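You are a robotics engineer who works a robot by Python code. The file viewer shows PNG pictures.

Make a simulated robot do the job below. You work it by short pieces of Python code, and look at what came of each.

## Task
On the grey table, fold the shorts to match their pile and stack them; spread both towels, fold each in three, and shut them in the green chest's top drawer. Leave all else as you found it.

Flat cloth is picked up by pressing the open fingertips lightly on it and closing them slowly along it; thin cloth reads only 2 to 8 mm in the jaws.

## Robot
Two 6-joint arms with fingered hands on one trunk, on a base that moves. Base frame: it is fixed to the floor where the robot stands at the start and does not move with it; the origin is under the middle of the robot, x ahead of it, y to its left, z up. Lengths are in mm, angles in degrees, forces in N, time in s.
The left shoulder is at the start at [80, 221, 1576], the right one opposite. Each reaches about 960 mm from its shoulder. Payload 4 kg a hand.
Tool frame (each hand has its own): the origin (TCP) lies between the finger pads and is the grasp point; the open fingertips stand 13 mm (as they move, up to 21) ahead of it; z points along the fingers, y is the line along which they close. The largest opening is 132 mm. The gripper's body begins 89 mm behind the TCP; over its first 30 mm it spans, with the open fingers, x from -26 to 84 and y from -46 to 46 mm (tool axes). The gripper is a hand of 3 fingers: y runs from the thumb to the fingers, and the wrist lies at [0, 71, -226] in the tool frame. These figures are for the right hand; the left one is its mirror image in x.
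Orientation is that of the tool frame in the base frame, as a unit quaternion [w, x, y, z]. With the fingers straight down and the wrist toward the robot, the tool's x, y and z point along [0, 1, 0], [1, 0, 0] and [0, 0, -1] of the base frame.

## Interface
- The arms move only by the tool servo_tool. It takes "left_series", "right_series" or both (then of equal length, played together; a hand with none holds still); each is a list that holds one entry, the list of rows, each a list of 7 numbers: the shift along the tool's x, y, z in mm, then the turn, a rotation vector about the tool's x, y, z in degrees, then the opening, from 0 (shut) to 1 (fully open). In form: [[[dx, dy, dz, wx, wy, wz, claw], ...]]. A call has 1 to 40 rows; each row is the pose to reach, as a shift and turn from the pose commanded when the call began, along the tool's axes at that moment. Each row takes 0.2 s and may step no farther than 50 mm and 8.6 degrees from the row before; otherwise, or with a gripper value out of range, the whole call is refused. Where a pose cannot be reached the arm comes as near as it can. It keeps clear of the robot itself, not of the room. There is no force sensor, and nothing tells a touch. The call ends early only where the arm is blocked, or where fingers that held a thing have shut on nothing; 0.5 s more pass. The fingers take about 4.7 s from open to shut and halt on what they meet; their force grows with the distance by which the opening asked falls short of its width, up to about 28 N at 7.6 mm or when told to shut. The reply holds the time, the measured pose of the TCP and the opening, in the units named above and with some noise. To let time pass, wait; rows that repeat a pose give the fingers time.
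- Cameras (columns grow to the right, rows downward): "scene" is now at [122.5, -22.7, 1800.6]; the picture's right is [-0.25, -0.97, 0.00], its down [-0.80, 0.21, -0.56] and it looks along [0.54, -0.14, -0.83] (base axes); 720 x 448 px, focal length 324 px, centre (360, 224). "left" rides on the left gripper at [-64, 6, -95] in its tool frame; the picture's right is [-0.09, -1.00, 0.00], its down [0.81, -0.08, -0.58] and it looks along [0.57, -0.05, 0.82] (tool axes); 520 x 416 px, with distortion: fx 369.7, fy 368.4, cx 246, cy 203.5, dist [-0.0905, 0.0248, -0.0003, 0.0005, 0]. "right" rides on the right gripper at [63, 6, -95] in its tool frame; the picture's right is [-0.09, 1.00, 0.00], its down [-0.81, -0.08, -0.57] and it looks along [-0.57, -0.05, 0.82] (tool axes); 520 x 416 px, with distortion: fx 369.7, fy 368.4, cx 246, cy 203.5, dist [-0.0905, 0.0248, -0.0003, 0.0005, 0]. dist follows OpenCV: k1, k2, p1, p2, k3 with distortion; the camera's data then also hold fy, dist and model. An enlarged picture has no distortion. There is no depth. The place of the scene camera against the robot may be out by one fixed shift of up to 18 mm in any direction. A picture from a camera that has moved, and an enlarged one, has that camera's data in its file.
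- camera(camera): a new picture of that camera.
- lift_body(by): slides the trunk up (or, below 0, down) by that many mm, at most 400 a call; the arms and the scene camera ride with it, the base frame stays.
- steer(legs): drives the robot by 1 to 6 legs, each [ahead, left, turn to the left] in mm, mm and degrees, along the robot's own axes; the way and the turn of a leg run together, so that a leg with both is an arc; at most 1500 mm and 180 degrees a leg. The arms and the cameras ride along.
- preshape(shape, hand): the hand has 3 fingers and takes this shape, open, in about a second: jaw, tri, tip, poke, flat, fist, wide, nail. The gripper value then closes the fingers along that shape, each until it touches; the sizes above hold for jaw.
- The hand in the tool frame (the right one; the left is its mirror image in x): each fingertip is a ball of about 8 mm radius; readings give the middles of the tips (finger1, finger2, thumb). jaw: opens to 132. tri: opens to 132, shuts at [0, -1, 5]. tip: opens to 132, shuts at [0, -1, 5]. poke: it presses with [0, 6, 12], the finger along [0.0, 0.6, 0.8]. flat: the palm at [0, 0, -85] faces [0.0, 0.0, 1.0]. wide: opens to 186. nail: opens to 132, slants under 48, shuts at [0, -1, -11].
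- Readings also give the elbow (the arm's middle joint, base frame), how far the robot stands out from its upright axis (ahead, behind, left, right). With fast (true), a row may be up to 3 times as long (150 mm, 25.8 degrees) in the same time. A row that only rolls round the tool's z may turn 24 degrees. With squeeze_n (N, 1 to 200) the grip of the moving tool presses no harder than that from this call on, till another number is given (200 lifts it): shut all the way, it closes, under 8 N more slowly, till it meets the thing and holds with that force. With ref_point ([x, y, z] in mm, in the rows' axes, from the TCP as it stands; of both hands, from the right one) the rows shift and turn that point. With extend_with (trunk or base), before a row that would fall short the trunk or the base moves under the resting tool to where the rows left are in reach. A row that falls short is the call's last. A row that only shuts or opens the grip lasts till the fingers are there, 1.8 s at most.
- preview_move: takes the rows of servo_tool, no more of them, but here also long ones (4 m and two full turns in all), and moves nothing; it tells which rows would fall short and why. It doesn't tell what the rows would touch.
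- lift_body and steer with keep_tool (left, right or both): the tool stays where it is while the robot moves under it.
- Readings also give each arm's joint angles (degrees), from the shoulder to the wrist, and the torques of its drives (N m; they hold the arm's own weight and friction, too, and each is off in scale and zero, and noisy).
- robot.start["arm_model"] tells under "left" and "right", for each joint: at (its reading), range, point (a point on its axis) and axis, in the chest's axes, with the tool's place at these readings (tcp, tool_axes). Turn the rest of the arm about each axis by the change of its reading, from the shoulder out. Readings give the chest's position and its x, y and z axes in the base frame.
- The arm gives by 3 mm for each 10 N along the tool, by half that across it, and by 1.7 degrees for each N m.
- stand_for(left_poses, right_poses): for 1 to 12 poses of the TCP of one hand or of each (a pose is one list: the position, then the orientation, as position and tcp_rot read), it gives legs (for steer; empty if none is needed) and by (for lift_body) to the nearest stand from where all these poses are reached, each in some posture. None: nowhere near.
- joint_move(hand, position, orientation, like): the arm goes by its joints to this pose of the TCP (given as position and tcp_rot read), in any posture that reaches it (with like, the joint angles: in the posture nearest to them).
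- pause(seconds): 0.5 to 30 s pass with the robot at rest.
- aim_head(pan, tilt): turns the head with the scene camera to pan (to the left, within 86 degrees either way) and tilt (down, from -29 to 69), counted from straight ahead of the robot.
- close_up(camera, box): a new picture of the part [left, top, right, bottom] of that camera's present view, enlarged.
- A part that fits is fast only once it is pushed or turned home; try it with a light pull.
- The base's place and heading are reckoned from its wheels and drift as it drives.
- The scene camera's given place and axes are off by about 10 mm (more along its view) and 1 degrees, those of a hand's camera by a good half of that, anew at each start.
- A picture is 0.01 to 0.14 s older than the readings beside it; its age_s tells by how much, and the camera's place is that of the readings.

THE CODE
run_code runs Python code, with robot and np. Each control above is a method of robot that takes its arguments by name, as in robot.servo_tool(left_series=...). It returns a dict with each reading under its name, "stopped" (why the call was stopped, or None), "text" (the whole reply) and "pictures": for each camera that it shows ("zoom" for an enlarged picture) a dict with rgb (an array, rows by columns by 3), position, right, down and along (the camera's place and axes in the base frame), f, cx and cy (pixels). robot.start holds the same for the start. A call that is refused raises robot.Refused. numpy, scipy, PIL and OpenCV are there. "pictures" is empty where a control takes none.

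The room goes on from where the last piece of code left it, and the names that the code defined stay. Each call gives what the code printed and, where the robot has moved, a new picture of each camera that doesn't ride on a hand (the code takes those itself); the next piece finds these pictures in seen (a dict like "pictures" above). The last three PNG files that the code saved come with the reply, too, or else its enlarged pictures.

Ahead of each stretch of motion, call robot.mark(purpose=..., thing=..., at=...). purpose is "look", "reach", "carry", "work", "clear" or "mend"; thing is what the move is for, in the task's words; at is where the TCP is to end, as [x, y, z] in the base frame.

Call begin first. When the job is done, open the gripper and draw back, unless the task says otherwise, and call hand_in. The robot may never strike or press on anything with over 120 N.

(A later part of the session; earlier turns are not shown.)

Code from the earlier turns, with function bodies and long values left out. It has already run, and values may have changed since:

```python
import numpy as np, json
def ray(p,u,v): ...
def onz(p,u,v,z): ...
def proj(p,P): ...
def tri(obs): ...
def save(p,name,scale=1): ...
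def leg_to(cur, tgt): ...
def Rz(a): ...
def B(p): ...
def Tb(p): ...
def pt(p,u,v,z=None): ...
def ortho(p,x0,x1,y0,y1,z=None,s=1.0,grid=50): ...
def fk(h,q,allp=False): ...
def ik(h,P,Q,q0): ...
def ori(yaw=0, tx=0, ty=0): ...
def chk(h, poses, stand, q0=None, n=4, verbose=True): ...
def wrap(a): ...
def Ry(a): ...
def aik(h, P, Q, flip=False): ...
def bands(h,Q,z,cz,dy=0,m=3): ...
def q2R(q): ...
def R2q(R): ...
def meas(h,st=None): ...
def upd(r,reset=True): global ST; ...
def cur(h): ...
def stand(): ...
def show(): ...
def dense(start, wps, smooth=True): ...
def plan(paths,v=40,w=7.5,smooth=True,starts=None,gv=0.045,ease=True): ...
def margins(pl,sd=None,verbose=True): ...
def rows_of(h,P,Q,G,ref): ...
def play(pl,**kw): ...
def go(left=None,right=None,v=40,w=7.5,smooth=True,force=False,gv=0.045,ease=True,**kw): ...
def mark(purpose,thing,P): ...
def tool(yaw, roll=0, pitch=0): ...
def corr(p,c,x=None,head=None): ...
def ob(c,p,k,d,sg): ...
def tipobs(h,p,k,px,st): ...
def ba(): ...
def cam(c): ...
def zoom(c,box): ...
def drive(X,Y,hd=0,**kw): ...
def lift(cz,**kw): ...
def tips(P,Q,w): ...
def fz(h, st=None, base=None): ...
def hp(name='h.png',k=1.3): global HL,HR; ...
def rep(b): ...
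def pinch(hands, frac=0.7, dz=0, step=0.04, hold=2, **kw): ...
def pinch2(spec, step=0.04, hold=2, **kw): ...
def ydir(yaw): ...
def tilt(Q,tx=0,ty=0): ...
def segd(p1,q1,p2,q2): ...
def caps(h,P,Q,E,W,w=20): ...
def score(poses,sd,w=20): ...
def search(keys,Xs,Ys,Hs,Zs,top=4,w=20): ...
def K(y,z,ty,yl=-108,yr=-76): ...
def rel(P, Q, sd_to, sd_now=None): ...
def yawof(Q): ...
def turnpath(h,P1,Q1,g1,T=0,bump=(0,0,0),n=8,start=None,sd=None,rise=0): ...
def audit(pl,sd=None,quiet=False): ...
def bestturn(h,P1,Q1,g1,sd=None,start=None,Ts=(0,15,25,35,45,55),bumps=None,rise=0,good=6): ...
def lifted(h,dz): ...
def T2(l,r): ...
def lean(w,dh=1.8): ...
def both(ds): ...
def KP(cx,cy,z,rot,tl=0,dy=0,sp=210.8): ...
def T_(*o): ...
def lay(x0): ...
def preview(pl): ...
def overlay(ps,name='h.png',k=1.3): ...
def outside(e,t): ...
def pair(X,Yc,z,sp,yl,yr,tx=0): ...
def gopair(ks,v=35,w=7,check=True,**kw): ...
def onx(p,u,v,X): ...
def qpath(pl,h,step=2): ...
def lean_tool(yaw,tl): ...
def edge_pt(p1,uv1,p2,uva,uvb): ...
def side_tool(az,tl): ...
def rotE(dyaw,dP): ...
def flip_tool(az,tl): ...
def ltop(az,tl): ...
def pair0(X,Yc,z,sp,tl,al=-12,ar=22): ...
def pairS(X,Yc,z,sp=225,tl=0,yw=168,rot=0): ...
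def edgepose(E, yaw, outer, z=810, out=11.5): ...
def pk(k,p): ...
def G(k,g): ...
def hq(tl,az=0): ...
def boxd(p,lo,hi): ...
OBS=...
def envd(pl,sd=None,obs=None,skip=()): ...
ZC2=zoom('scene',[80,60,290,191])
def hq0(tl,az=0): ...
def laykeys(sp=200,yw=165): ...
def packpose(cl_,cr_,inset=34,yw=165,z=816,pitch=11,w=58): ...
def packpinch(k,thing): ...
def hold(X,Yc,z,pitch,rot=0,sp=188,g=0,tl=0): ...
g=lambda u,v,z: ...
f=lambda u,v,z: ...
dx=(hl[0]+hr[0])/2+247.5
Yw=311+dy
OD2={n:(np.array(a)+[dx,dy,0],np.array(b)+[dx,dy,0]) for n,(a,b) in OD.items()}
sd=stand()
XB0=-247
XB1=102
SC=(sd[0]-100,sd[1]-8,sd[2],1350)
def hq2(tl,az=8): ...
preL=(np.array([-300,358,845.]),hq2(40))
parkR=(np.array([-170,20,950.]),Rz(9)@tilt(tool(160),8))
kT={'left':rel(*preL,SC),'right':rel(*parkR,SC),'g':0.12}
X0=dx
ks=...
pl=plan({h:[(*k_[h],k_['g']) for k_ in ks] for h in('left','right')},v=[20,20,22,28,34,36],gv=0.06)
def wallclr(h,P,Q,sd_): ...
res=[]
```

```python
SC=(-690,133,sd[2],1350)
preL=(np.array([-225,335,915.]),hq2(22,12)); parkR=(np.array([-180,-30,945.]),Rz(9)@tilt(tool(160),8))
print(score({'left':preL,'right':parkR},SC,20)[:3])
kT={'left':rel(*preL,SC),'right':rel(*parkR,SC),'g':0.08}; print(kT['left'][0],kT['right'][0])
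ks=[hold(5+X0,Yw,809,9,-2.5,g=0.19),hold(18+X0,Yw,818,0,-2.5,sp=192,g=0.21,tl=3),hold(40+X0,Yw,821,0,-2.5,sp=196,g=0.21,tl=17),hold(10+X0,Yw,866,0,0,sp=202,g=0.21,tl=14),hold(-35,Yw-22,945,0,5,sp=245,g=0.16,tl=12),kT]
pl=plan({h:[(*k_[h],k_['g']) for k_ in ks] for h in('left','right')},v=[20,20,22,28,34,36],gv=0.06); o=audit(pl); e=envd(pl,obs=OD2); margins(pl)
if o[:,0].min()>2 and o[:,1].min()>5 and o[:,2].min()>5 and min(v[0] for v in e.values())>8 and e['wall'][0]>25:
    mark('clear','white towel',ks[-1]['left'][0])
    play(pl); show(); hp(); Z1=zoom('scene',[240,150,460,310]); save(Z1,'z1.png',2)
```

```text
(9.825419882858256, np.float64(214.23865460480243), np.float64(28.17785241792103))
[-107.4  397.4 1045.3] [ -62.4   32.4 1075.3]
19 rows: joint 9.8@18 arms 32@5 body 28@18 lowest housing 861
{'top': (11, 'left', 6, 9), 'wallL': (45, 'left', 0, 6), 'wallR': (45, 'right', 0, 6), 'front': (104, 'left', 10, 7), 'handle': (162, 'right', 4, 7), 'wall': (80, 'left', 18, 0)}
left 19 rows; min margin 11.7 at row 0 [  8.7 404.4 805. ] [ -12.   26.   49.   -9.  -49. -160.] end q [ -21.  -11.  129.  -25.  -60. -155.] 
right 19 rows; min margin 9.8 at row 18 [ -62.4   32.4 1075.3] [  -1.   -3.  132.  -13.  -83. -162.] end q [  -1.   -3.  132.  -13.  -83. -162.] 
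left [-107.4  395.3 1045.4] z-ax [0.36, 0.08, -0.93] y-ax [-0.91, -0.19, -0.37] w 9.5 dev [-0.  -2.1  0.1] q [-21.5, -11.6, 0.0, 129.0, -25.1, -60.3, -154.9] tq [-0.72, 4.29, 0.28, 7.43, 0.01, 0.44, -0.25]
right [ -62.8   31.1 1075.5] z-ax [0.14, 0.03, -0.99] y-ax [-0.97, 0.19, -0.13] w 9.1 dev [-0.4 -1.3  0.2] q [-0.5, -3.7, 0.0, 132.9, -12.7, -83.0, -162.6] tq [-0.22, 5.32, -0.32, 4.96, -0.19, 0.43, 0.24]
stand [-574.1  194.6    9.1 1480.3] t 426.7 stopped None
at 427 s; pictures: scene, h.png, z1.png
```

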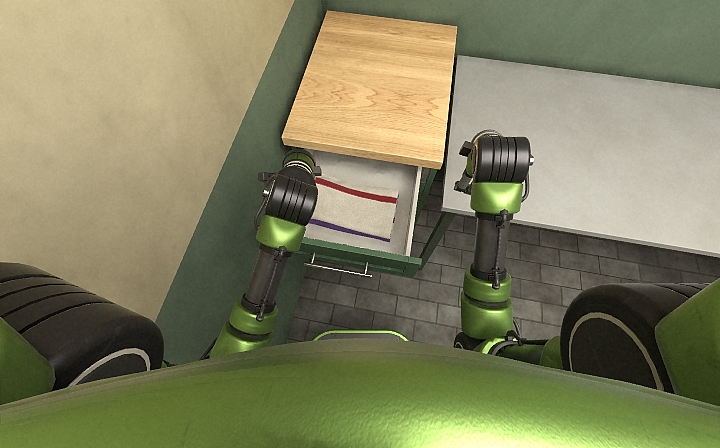

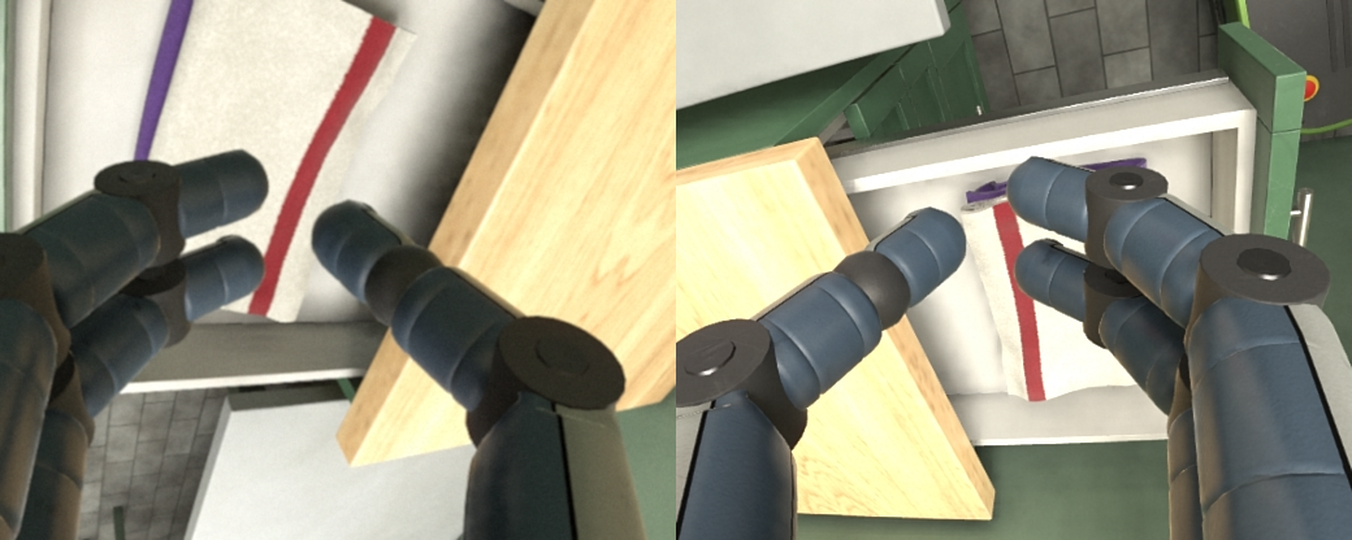

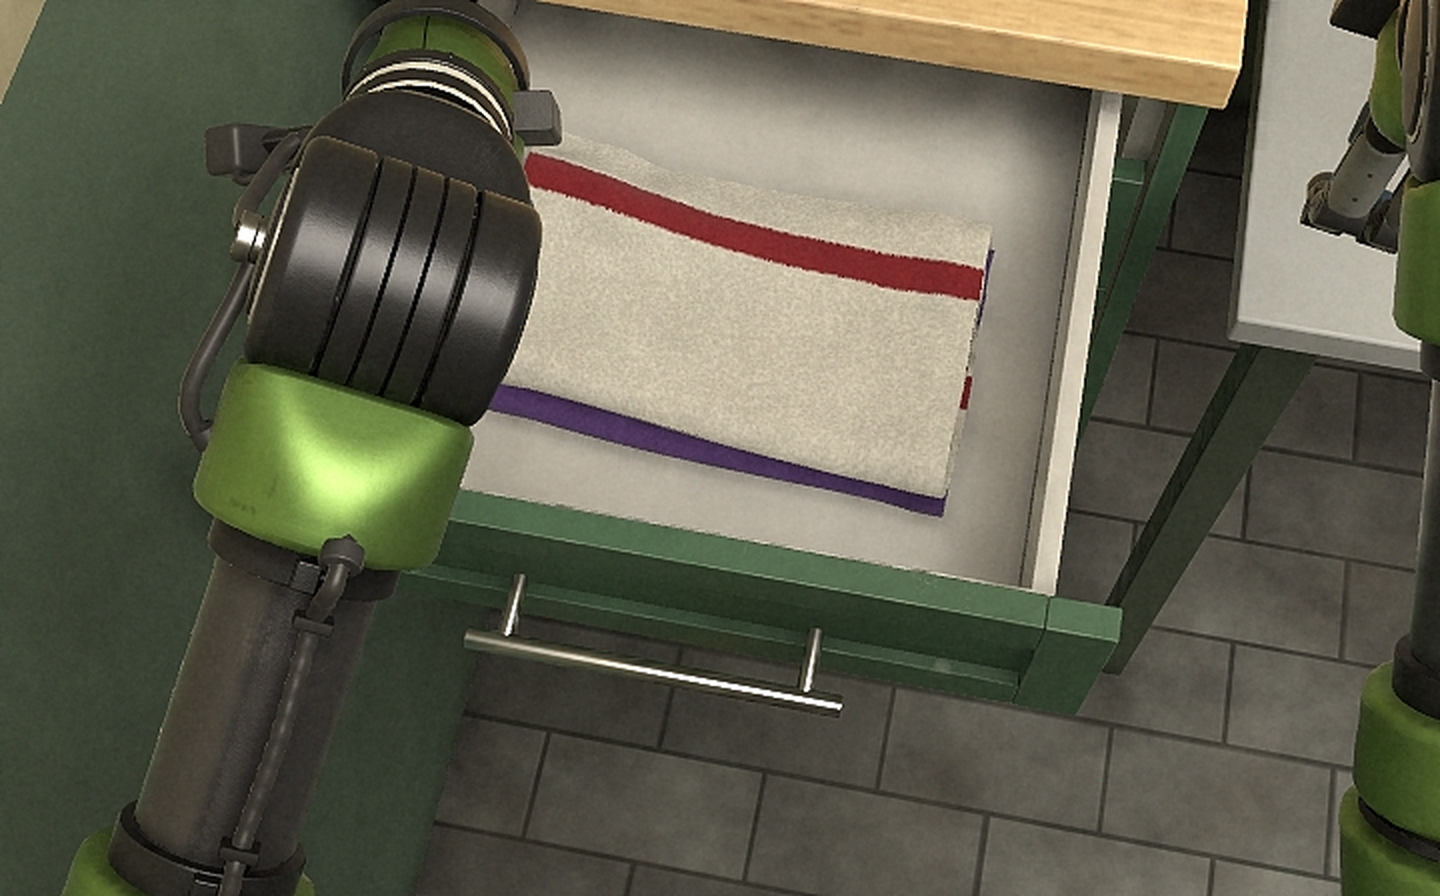

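```python
save(np.hstack([ortho(HL,-200,130,90,530,z=795,s=1.6),ortho(Z1,-200,130,90,530,z=795,s=1.6)]),'o.png')
ZR=zoom('right',[205,100,385,244]); ZL=zoom('left',[100,0,340,192]); save(np.hstack([ZL['rgb'],ZR['rgb']]),'z.png',1.4)
print('white far-left corner',T_((HL,417/1.3,33/1.3),(HR,(1010-676)/1.3,398/1.3)))
print('stripe right far',T_((Z1,983/2,270/2),(HR,(993-676)/1.3,207/1.3),(HL,266/1.3,317/1.3)))
```

```text
white far-left corner (array([ 68.3, 439.9, 808.1]), [2.6, 2.6])
stripe right far (array([ 12.2, 169.4, 809.3]), [2.0, 0.8, 2.2])
at 427 s; pictures: o.png, z.png
```

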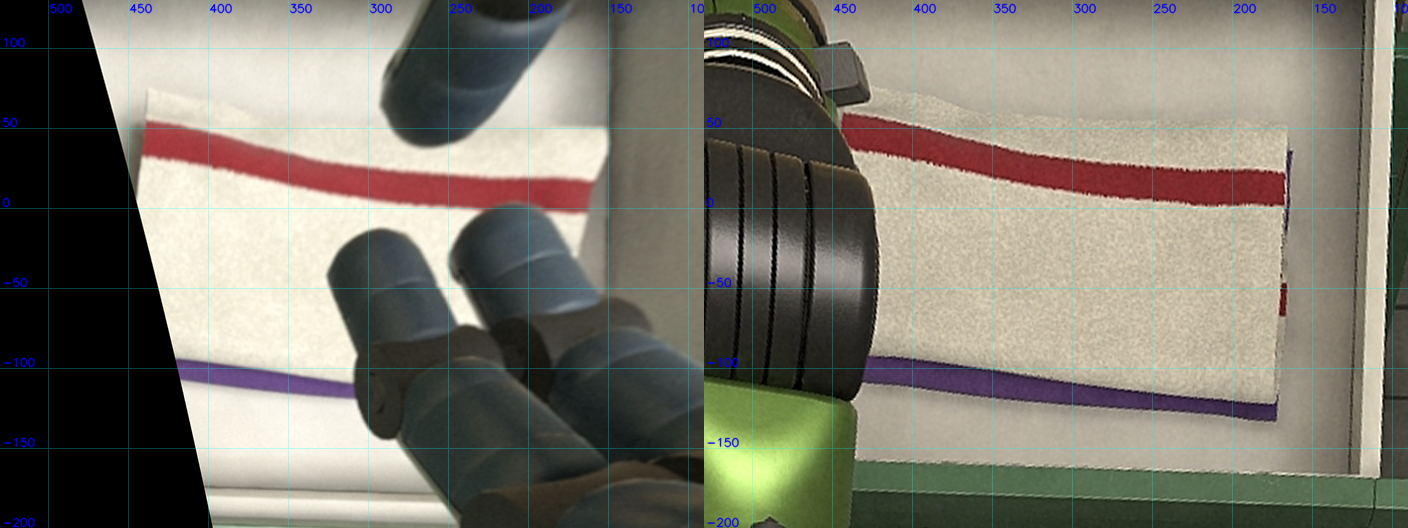

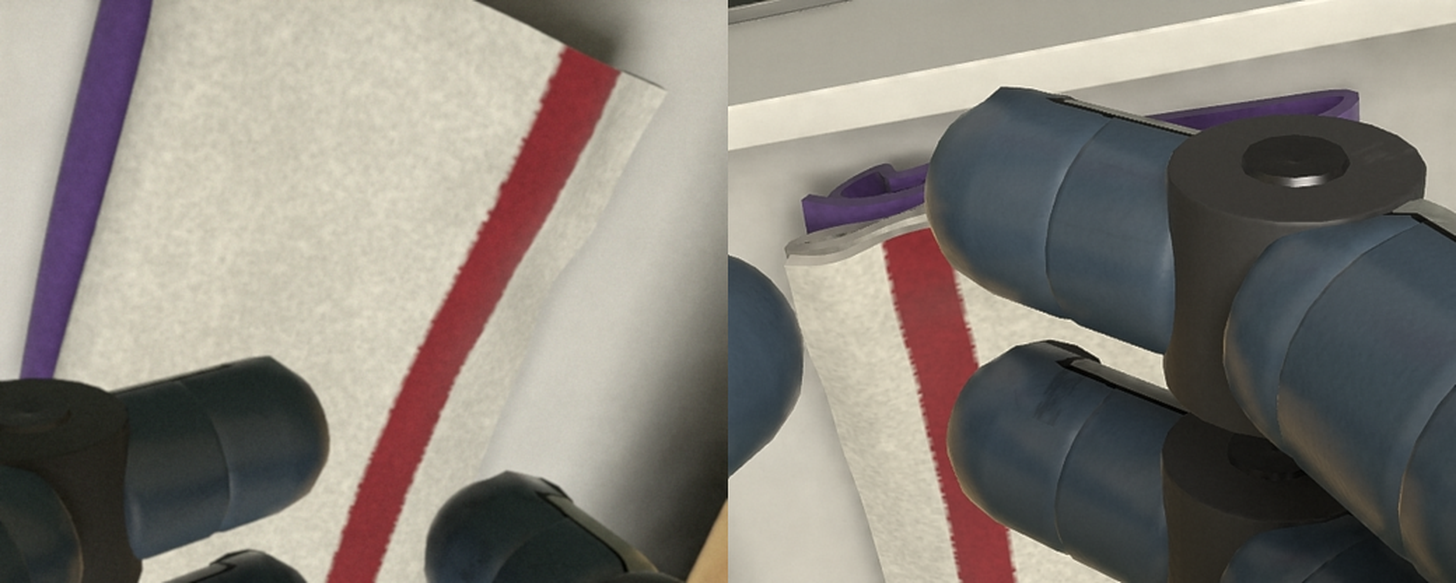

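```python
mark('reach',"green chest's top drawer",(-285,340,815))
drive(SC[0]-4,SC[1],SC[2]); lift(1350); show()
Z1=zoom('scene',[170,130,400,290]); save(Z1,'z1.png',2); HL1=cam('left'); save(HL1,'h.png',1.5)
```

```text
drive [-123.  -40.   -0.] None [-688.4  137.2    8.7 1480.3] [-691.2  135.8    0. ]
lift None [-689.7  136.6    8.6 1350. ]
left [-222.5  337.1  916.1] z-ax [0.36, 0.08, -0.93] y-ax [-0.91, -0.19, -0.37] w 9.5 dev None q [-21.5, -11.5, 0.0, 129.1, -25.1, -60.4, -155.0] tq [-1.25, 4.28, 0.3, 7.63, 0.04, 0.4, -0.25]
right [-177.9  -27.1  946.2] z-ax [0.14, 0.03, -0.99] y-ax [-0.97, 0.19, -0.13] w 9.1 dev None q [-0.5, -3.5, 0.0, 132.9, -12.7, -83.2, -162.6] tq [0.14, 5.51, -0.71, 5.41, -0.12, 0.49, 0.12]
stand [-689.7  136.6    8.6 1350. ] t 430.8 stopped None
at 431 s; pictures: scene, z1.png, h.png
```

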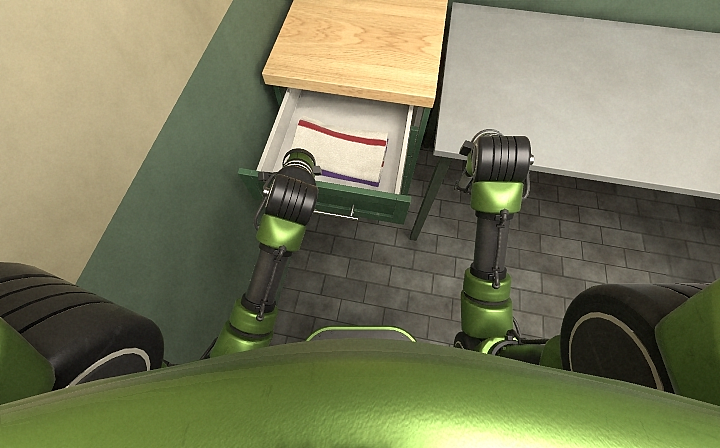

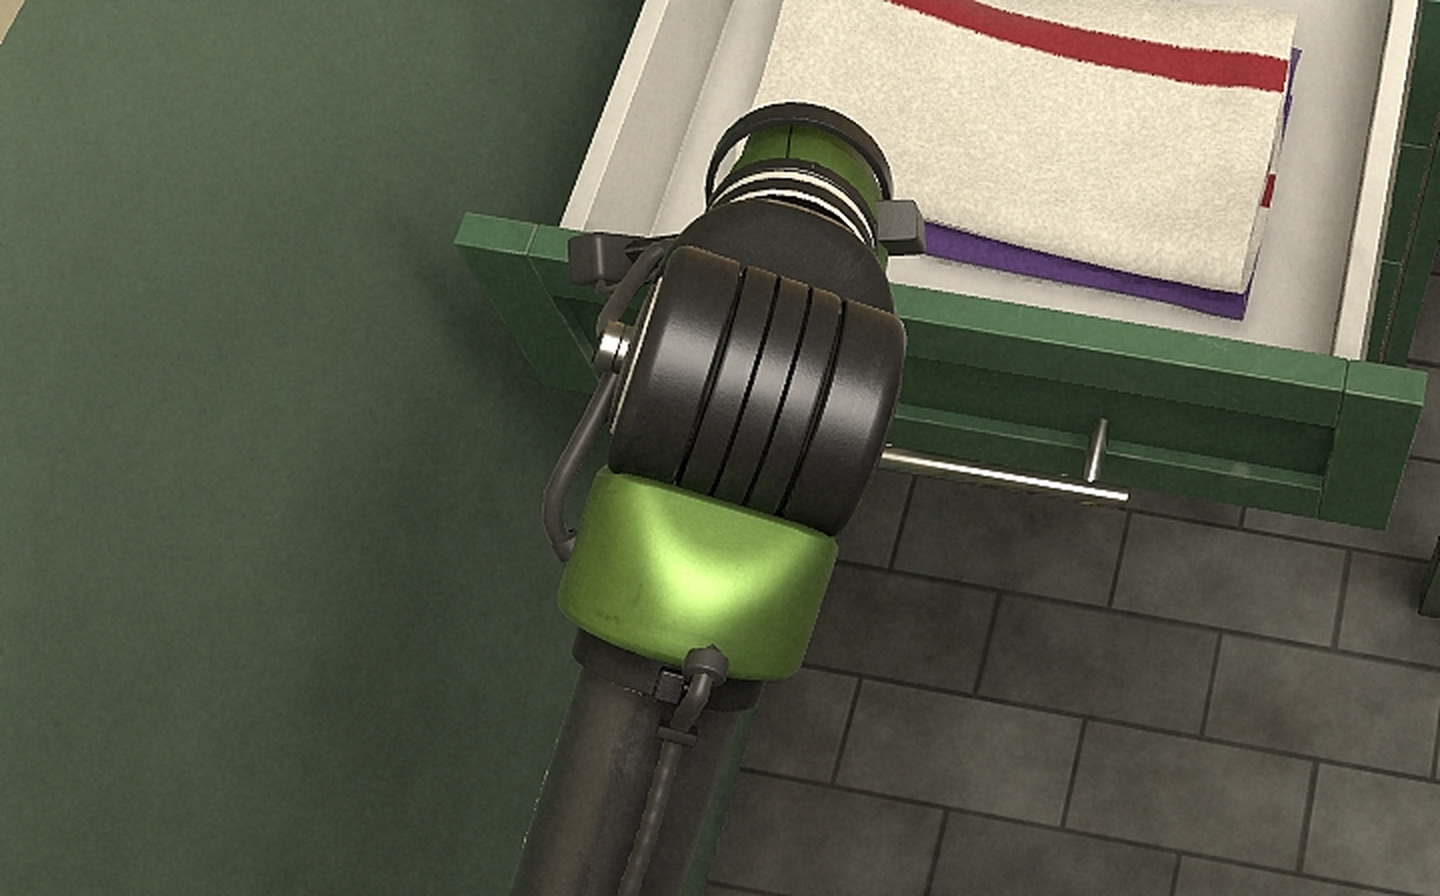

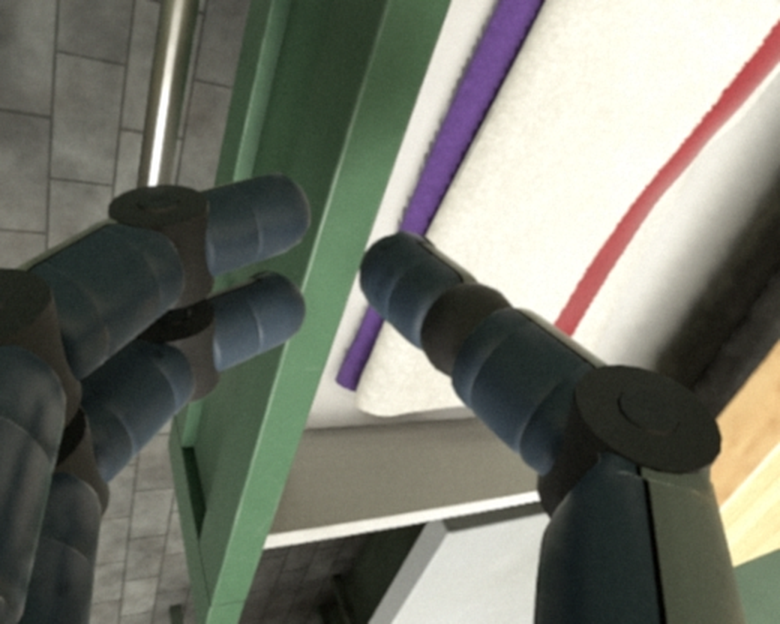

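```python
a=pt(HL1,180/1.5,2/1.5,797); b=pt(HL1,157/1.5,180/1.5,797); print(a,b,pt(Z1,1127/2,494/2,797),pt(Z1,890/2,456/2,797))
print('front outer edge',pt(HL1,387/1.5,2/1.5,869),pt(HL1,210/1.5,604/1.5,869))
Xb=a[0]+(b[0]-a[0])*(342-a[1])/(b[1]-a[1]); print(Xb)
def tipAt(Xbar,tl,Y=342,z=797,az=8,d=10): Q=hq2(tl,az); return (np.array([Xbar,Y,z])-Q[:,2]*d,Q)
pA=tipAt(Xb,42,d=34)
path=[((-268,340,880),hq2(30,10),0.1),(pA[0],pA[1],0.1)]
pl=plan({'left':path},v=26); o=audit(pl); e=envd(pl,obs=OD2); margins(pl)
plp=plan({'left':[(*tipAt(Xb,42),0.07),(*tipAt(Xb+170,48),0.07),(*tipAt(Xb+351,55),0.07)]},starts={'left':(*pA,0.1)},v=30); audit(plp); margins(plp); envd(plp,obs={n:OD2[n] for n in('top','wall')})
if o[:,0].min()>2 and o[:,2].min()>5 and e['front'][0]>8 and e['wall'][0]>25:
    mark('reach',"green chest's top drawer",pA[0]); play(pl); show(); HL2=cam('left'); save(HL2,'h.png',2)
```

```text
[-245.9  369.6  797. ] [-246.8  306.4  797. ] [-244.4  212.7  797. ] [-242.1  329.9  797. ]
front outer edge [-206.9  388.1  869. ] [-216.1  125.9  869. ]
-246.3044214112916
6 rows: joint 9.5@0 arms 218@0 body 27@3 lowest housing 855
{'top': (309, 'left', 0, 9), 'wallL': (154, 'left', 3, 10), 'wallR': (207, 'left', 0, 8), 'front': (27, 'left', 0, 8), 'handle': (5, 'left', 5, 8), 'wall': (101, 'left', 5, 0)}
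left 6 rows; min margin 16.2 at row 1 [-256.1  339.3  898.5] [ -23.  -20.  131.  -30.  -50. -149.] end q [-26. -30. 115. -81. -26. -97.] 
14 rows: joint 9.5@0 arms 259@10 body 28@1 lowest housing 812
left 14 rows; min margin 10.6 at row 13 [ 96.6 340.9 802.7] [ -15.   32.   33. -153.  -33.  -24.] end q [ -15.   32.   33. -153.  -33.  -24.] 
{'top': (11, 'left', 13, 9), 'wall': (105, 'left', 0, 0)}
left [-269.1  338.9  820.9] z-ax [0.66, 0.1, -0.74] y-ax [-0.74, -0.1, -0.67] w 11.8 dev [-0.3  0.1 -1.4] q [-26.8, -29.8, 0.0, 115.3, -81.1, -26.0, -96.1] tq [-0.28, -0.23, 0.32, 7.78, -0.11, -0.11, -0.24]
right [-178.2  -27.   945.6] z-ax [0.14, 0.03, -0.99] y-ax [-0.97, 0.19, -0.13] w 9.1 dev None q [-0.5, -3.6, 0.0, 132.7, -12.7, -83.0, -162.6] tq [0.63, 4.56, -0.62, 4.41, -0.21, 0.57, 0.11]
stand [-690.6  136.8    8.6 1350.5] t 432.6 stopped None
at 433 s; pictures: scene, h.png
```

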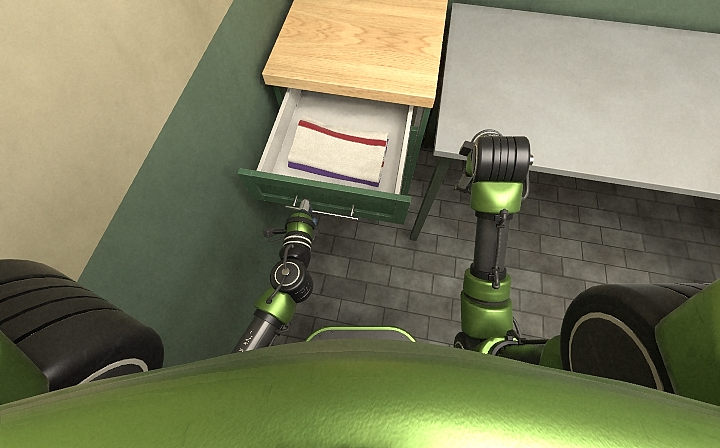

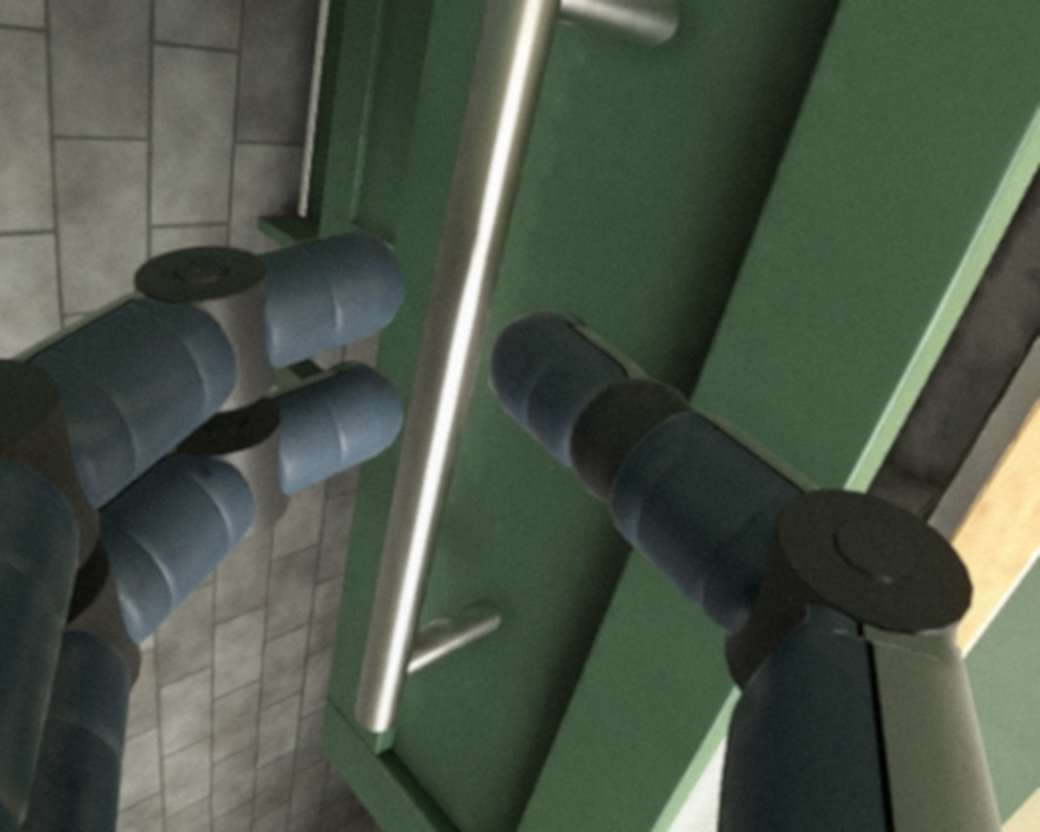

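```python
for uv in [(523/2,5/2),(455/2,340/2)]: print(edge_pt(HL2,uv,HL1,(180/1.5,2/1.5),(157/1.5,180/1.5)))
def pushAt(Xbar,tl,Y,az=8,zf=795.5):
    Q=hq2(tl,az); fc=np.array([Xbar-13.4-1.5,Y,zf]); return (fc-Q@np.array([0,13.7,5]),Q,0.1)
path=[pushAt(Xb-3,42,341),pushAt(Xb+20,43,341),pushAt(Xb+170,49,338,9),pushAt(Xb+325,57,335,11),pushAt(Xb+345,57,335,11)]
pl=plan({'left':path},v=[14,14,30,30,10]); o=audit(pl); margins(pl); e=envd(pl,obs={n:OD2[n] for n in('top','wall')})
if o[:,0].min()>4 and o[:,2].min()>5 and e['top'][0]>5:
    mark('work',"green chest's top drawer",path[-1][0]); print(play(pl)); show(); HL3=cam('left'); save(HL3,'h.png',2)
    Z1=zoom('scene',[240,50,460,200]); save(Z1,'z1.png',2)
```

```text
[-245.7  390.6  797.6]
[-246.5  329.   797.3]
17 rows: joint 9.5@0 arms 244@12 body 28@1 lowest housing 811
left 17 rows; min margin 17.7 at row 16 [ 87.  335.6 809.7] [ -17.   30.   37. -146.  -36.  -31.] end q [ -17.   30.   37. -146.  -36.  -31.] 
{'top': (18, 'left', 16, 9), 'wall': (103, 'left', 0, 0)}
True
left [ 87.3 336.  808.9] z-ax [0.82, 0.16, -0.55] y-ax [-0.54, -0.1, -0.84] w 11.0 dev [ 0.3  0.4 -0.8] q [-17.2, 28.4, 0.0, 39.3, -145.2, -34.7, -32.2] tq [-1.05, 13.26, 0.38, 6.93, 0.08, -0.99, -0.3]
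right [-178.3  -27.3  945.4] z-ax [0.14, 0.03, -0.99] y-ax [-0.97, 0.19, -0.13] w 9.1 dev None q [-0.5, -3.8, 0.0, 133.0, -12.7, -83.0, -162.6] tq [0.3, 4.85, -0.67, 4.76, -0.13, 0.52, 0.16]
stand [-688.8  136.5    8.7 1350.6] t 436.6 stopped None
at 437 s; pictures: scene, h.png, z1.png
```

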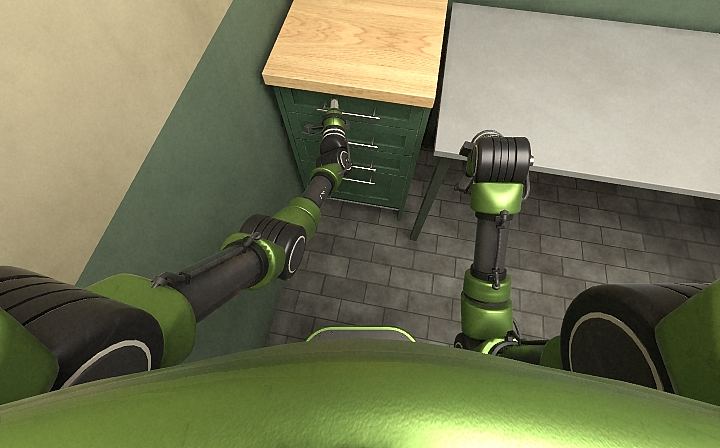

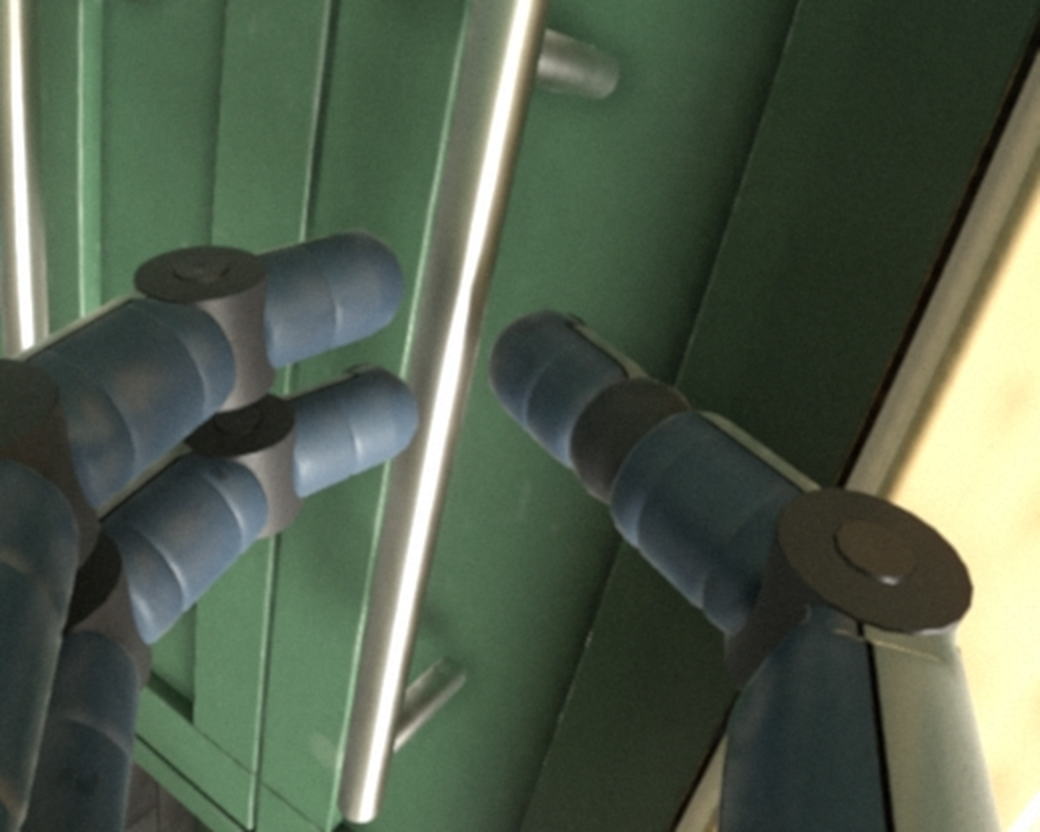

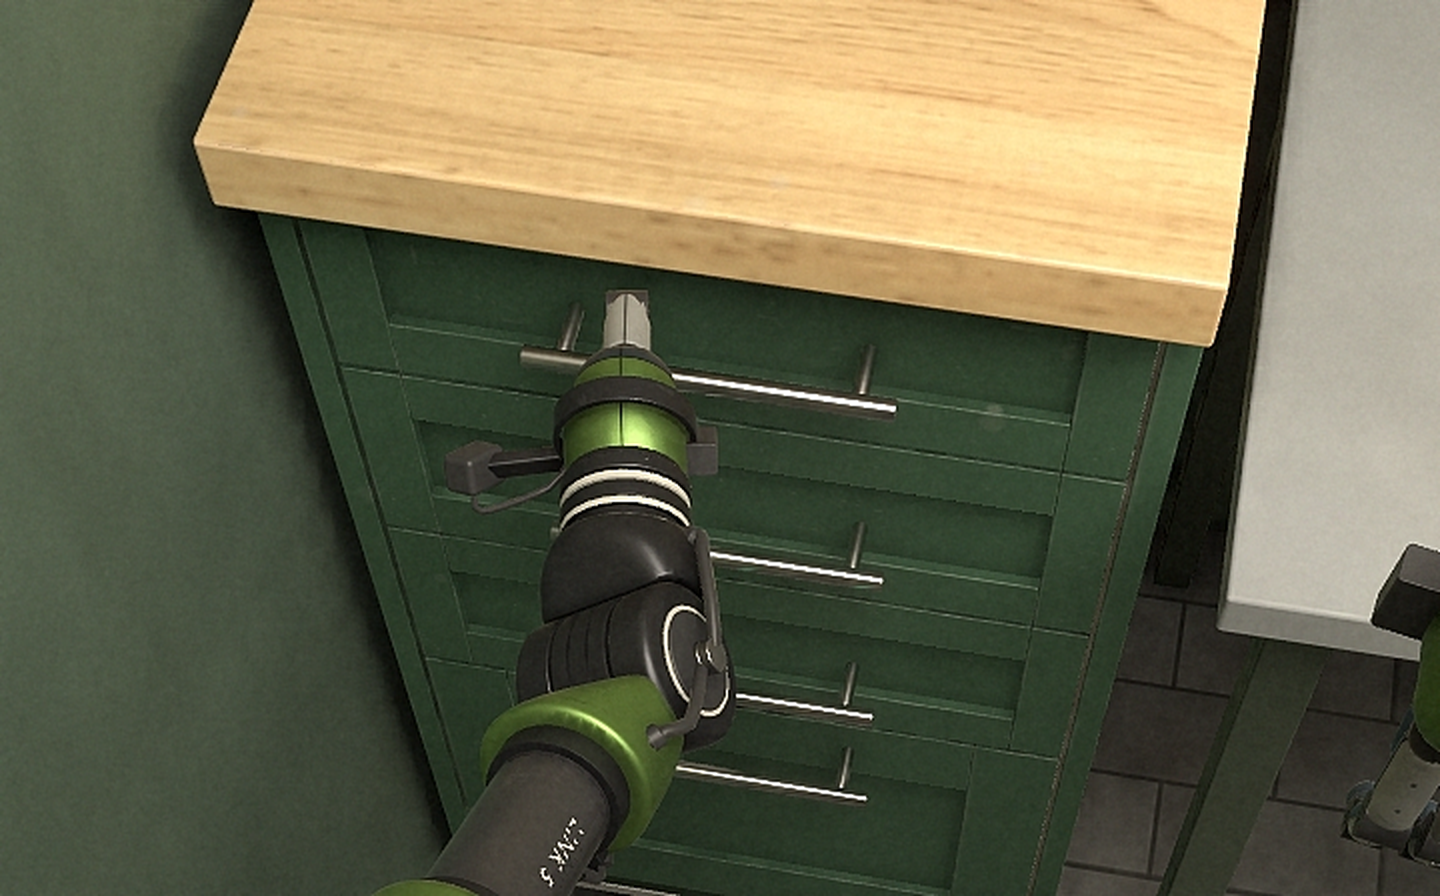

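```python
Za=zoom('scene',[370,100,440,175]); Zb=zoom('scene',[270,78,340,153])
save(np.hstack([Zb['rgb'],Za['rgb']]),'z.png',1.6)
print('bar1',pt(Z1,895/2,407/2,797),'bar2',pt(Z1,882/2,580/2,797-149),'bar3',pt(Z1,872/2,716/2,797-298))
print('bar by hand cam',pt(HL3,508/2,5/2,797),pt(HL3,445/2,350/2,797),'bar2',pt(HL3,16/2,5/2,648),pt(HL3,28/2,330/2,648))
```

```text
bar1 [107.5 200.7 797. ] bar2 [109.8 201.1 648. ] bar3 [112.2 201.4 499. ]
bar by hand cam [103.7 388.6 797. ] [103.4 330.9 797. ] bar2 [107.4 372.2 648. ] [104.7 281.7 648. ]
at 437 s; pictures: none, as the robot has not moved
```

View z.png

```text
The path z.png is not an absolute path, it should start with `/`. Maybe you meant /z.png?
```

```python
save(np.hstack([Zb['rgb'],Za['rgb']]),'zz.png',1.6)
print('before opening',[pt(ZC2,u/2,v/2,z).round(1).tolist() for u,v,z in [(1060,542,797),(1167,738,648),(607,461,797),(770,662,648),(897,822,499)]])
```

```text
before opening [[98.7, 203.0, 797.0], [100.7, 205.8, 648.0], [103.8, 406.5, 797.0], [106.9, 409.8, 648.0], [107.3, 411.5, 499.0]]
at 437 s; pictures: none, as the robot has not moved
```

```python
P,Q=cur('left'); PR,QR=cur('right')
L=[(P+[-45,0,12],hq2(54,11),0.2),((-60,332,875),hq2(42,11),0.6),((-150,330,925),hq2(28,11),1.0)]
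R=[(PR,QR,0.2),(PR,QR,0.6),(PR,QR,1.0)]
pl=plan({'left':L,'right':R},v=30,gv=0.06); o=audit(pl); e=envd(pl,obs={n:OD2[n] for n in('top','wall')}|{'table':OBS['table']})
if o[:,0].min()>4 and o[:,2].min()>5 and min(v[0] for v in e.values())>10:
    mark('clear',"green chest's top drawer",L[-1][0]); play(pl); show()
    Za=zoom('scene',[250,60,460,200]); save(Za,'final.png',2)
```

```text
17 rows: joint 9.6@0 arms 202@16 body 29@16 lowest housing 815
{'top': (24, 'left', 0, 10), 'wall': (146, 'left', 0, 0), 'table': (163, 'right', 16, 10)}
left [-150.3  329.8  923.7] z-ax [0.46, 0.09, -0.88] y-ax [-0.87, -0.17, -0.47] w 131.9 dev [-0.3 -0.2 -1.3] q [-20.8, -3.9, 0.0, 119.9, -27.1, -52.6, -154.0] tq [-1.05, 6.39, 0.32, 7.73, 0.08, 0.41, -0.32]
right [-178.4  -27.2  945.5] z-ax [0.14, 0.03, -0.99] y-ax [-0.97, 0.19, -0.13] w 131.5 dev [-0.   0.1  0.1] q [-0.5, -3.7, 0.0, 132.8, -12.7, -83.0, -162.6] tq [0.76, 5.02, -1.07, 4.96, -0.19, 0.48, 0.18]
stand [-690.   136.6    8.6 1350.5] t 440.5 stopped None
at 441 s; pictures: scene, final.png
```

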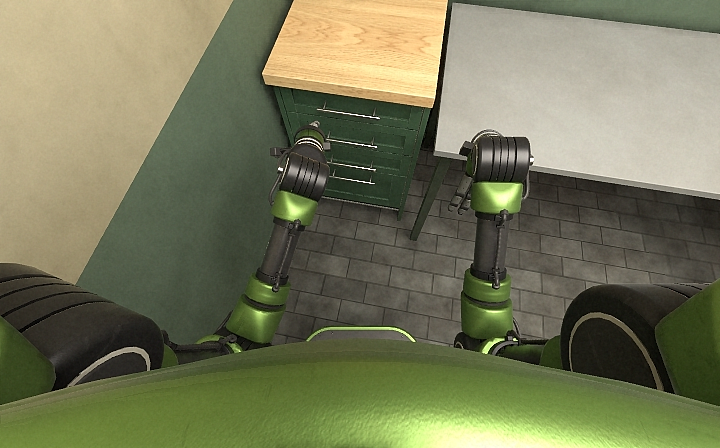

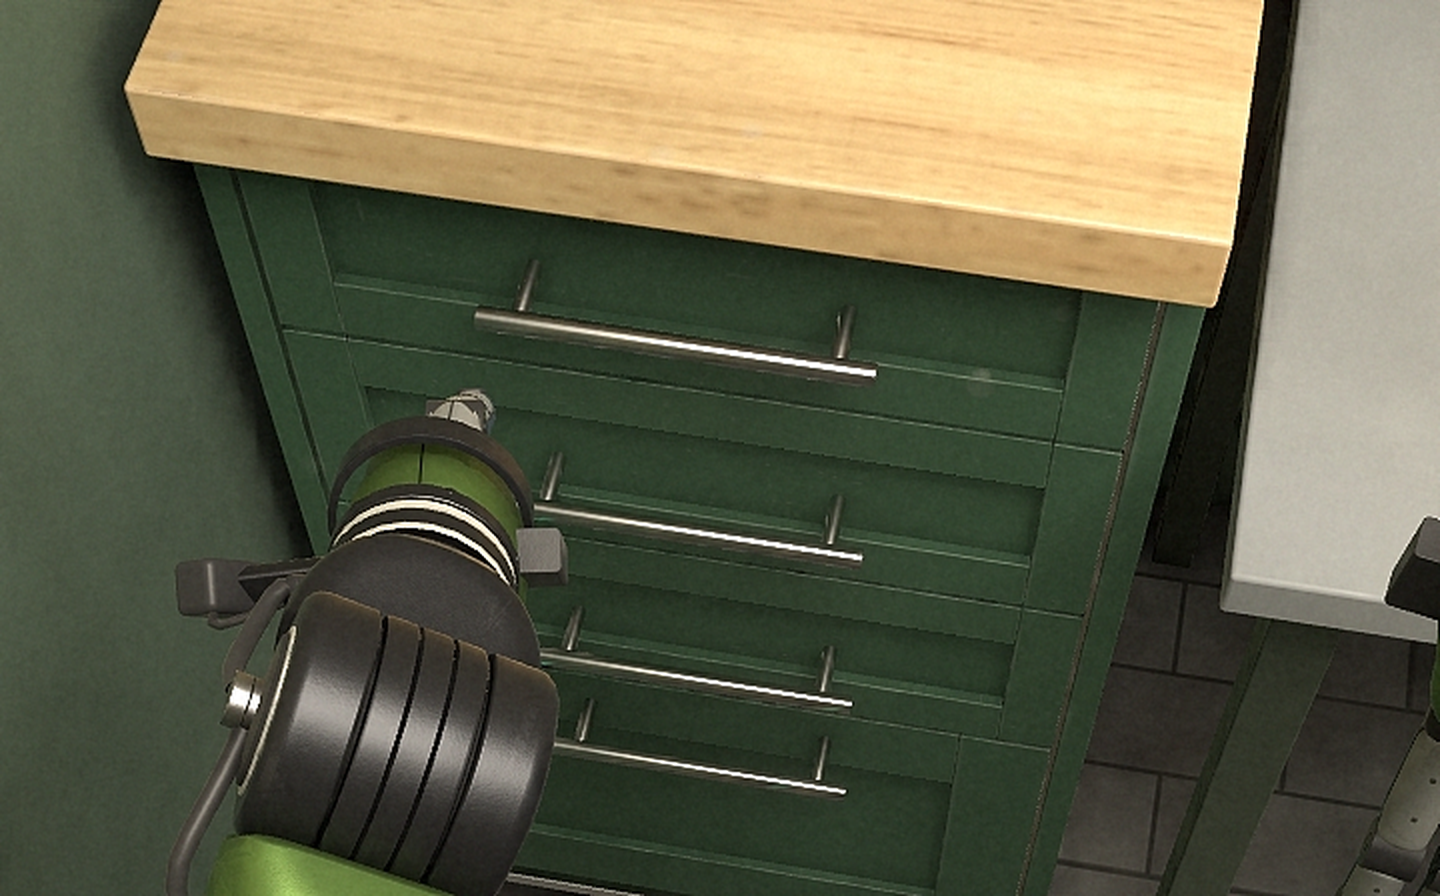

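Request:
hand_in()

```text
Handed in.
```

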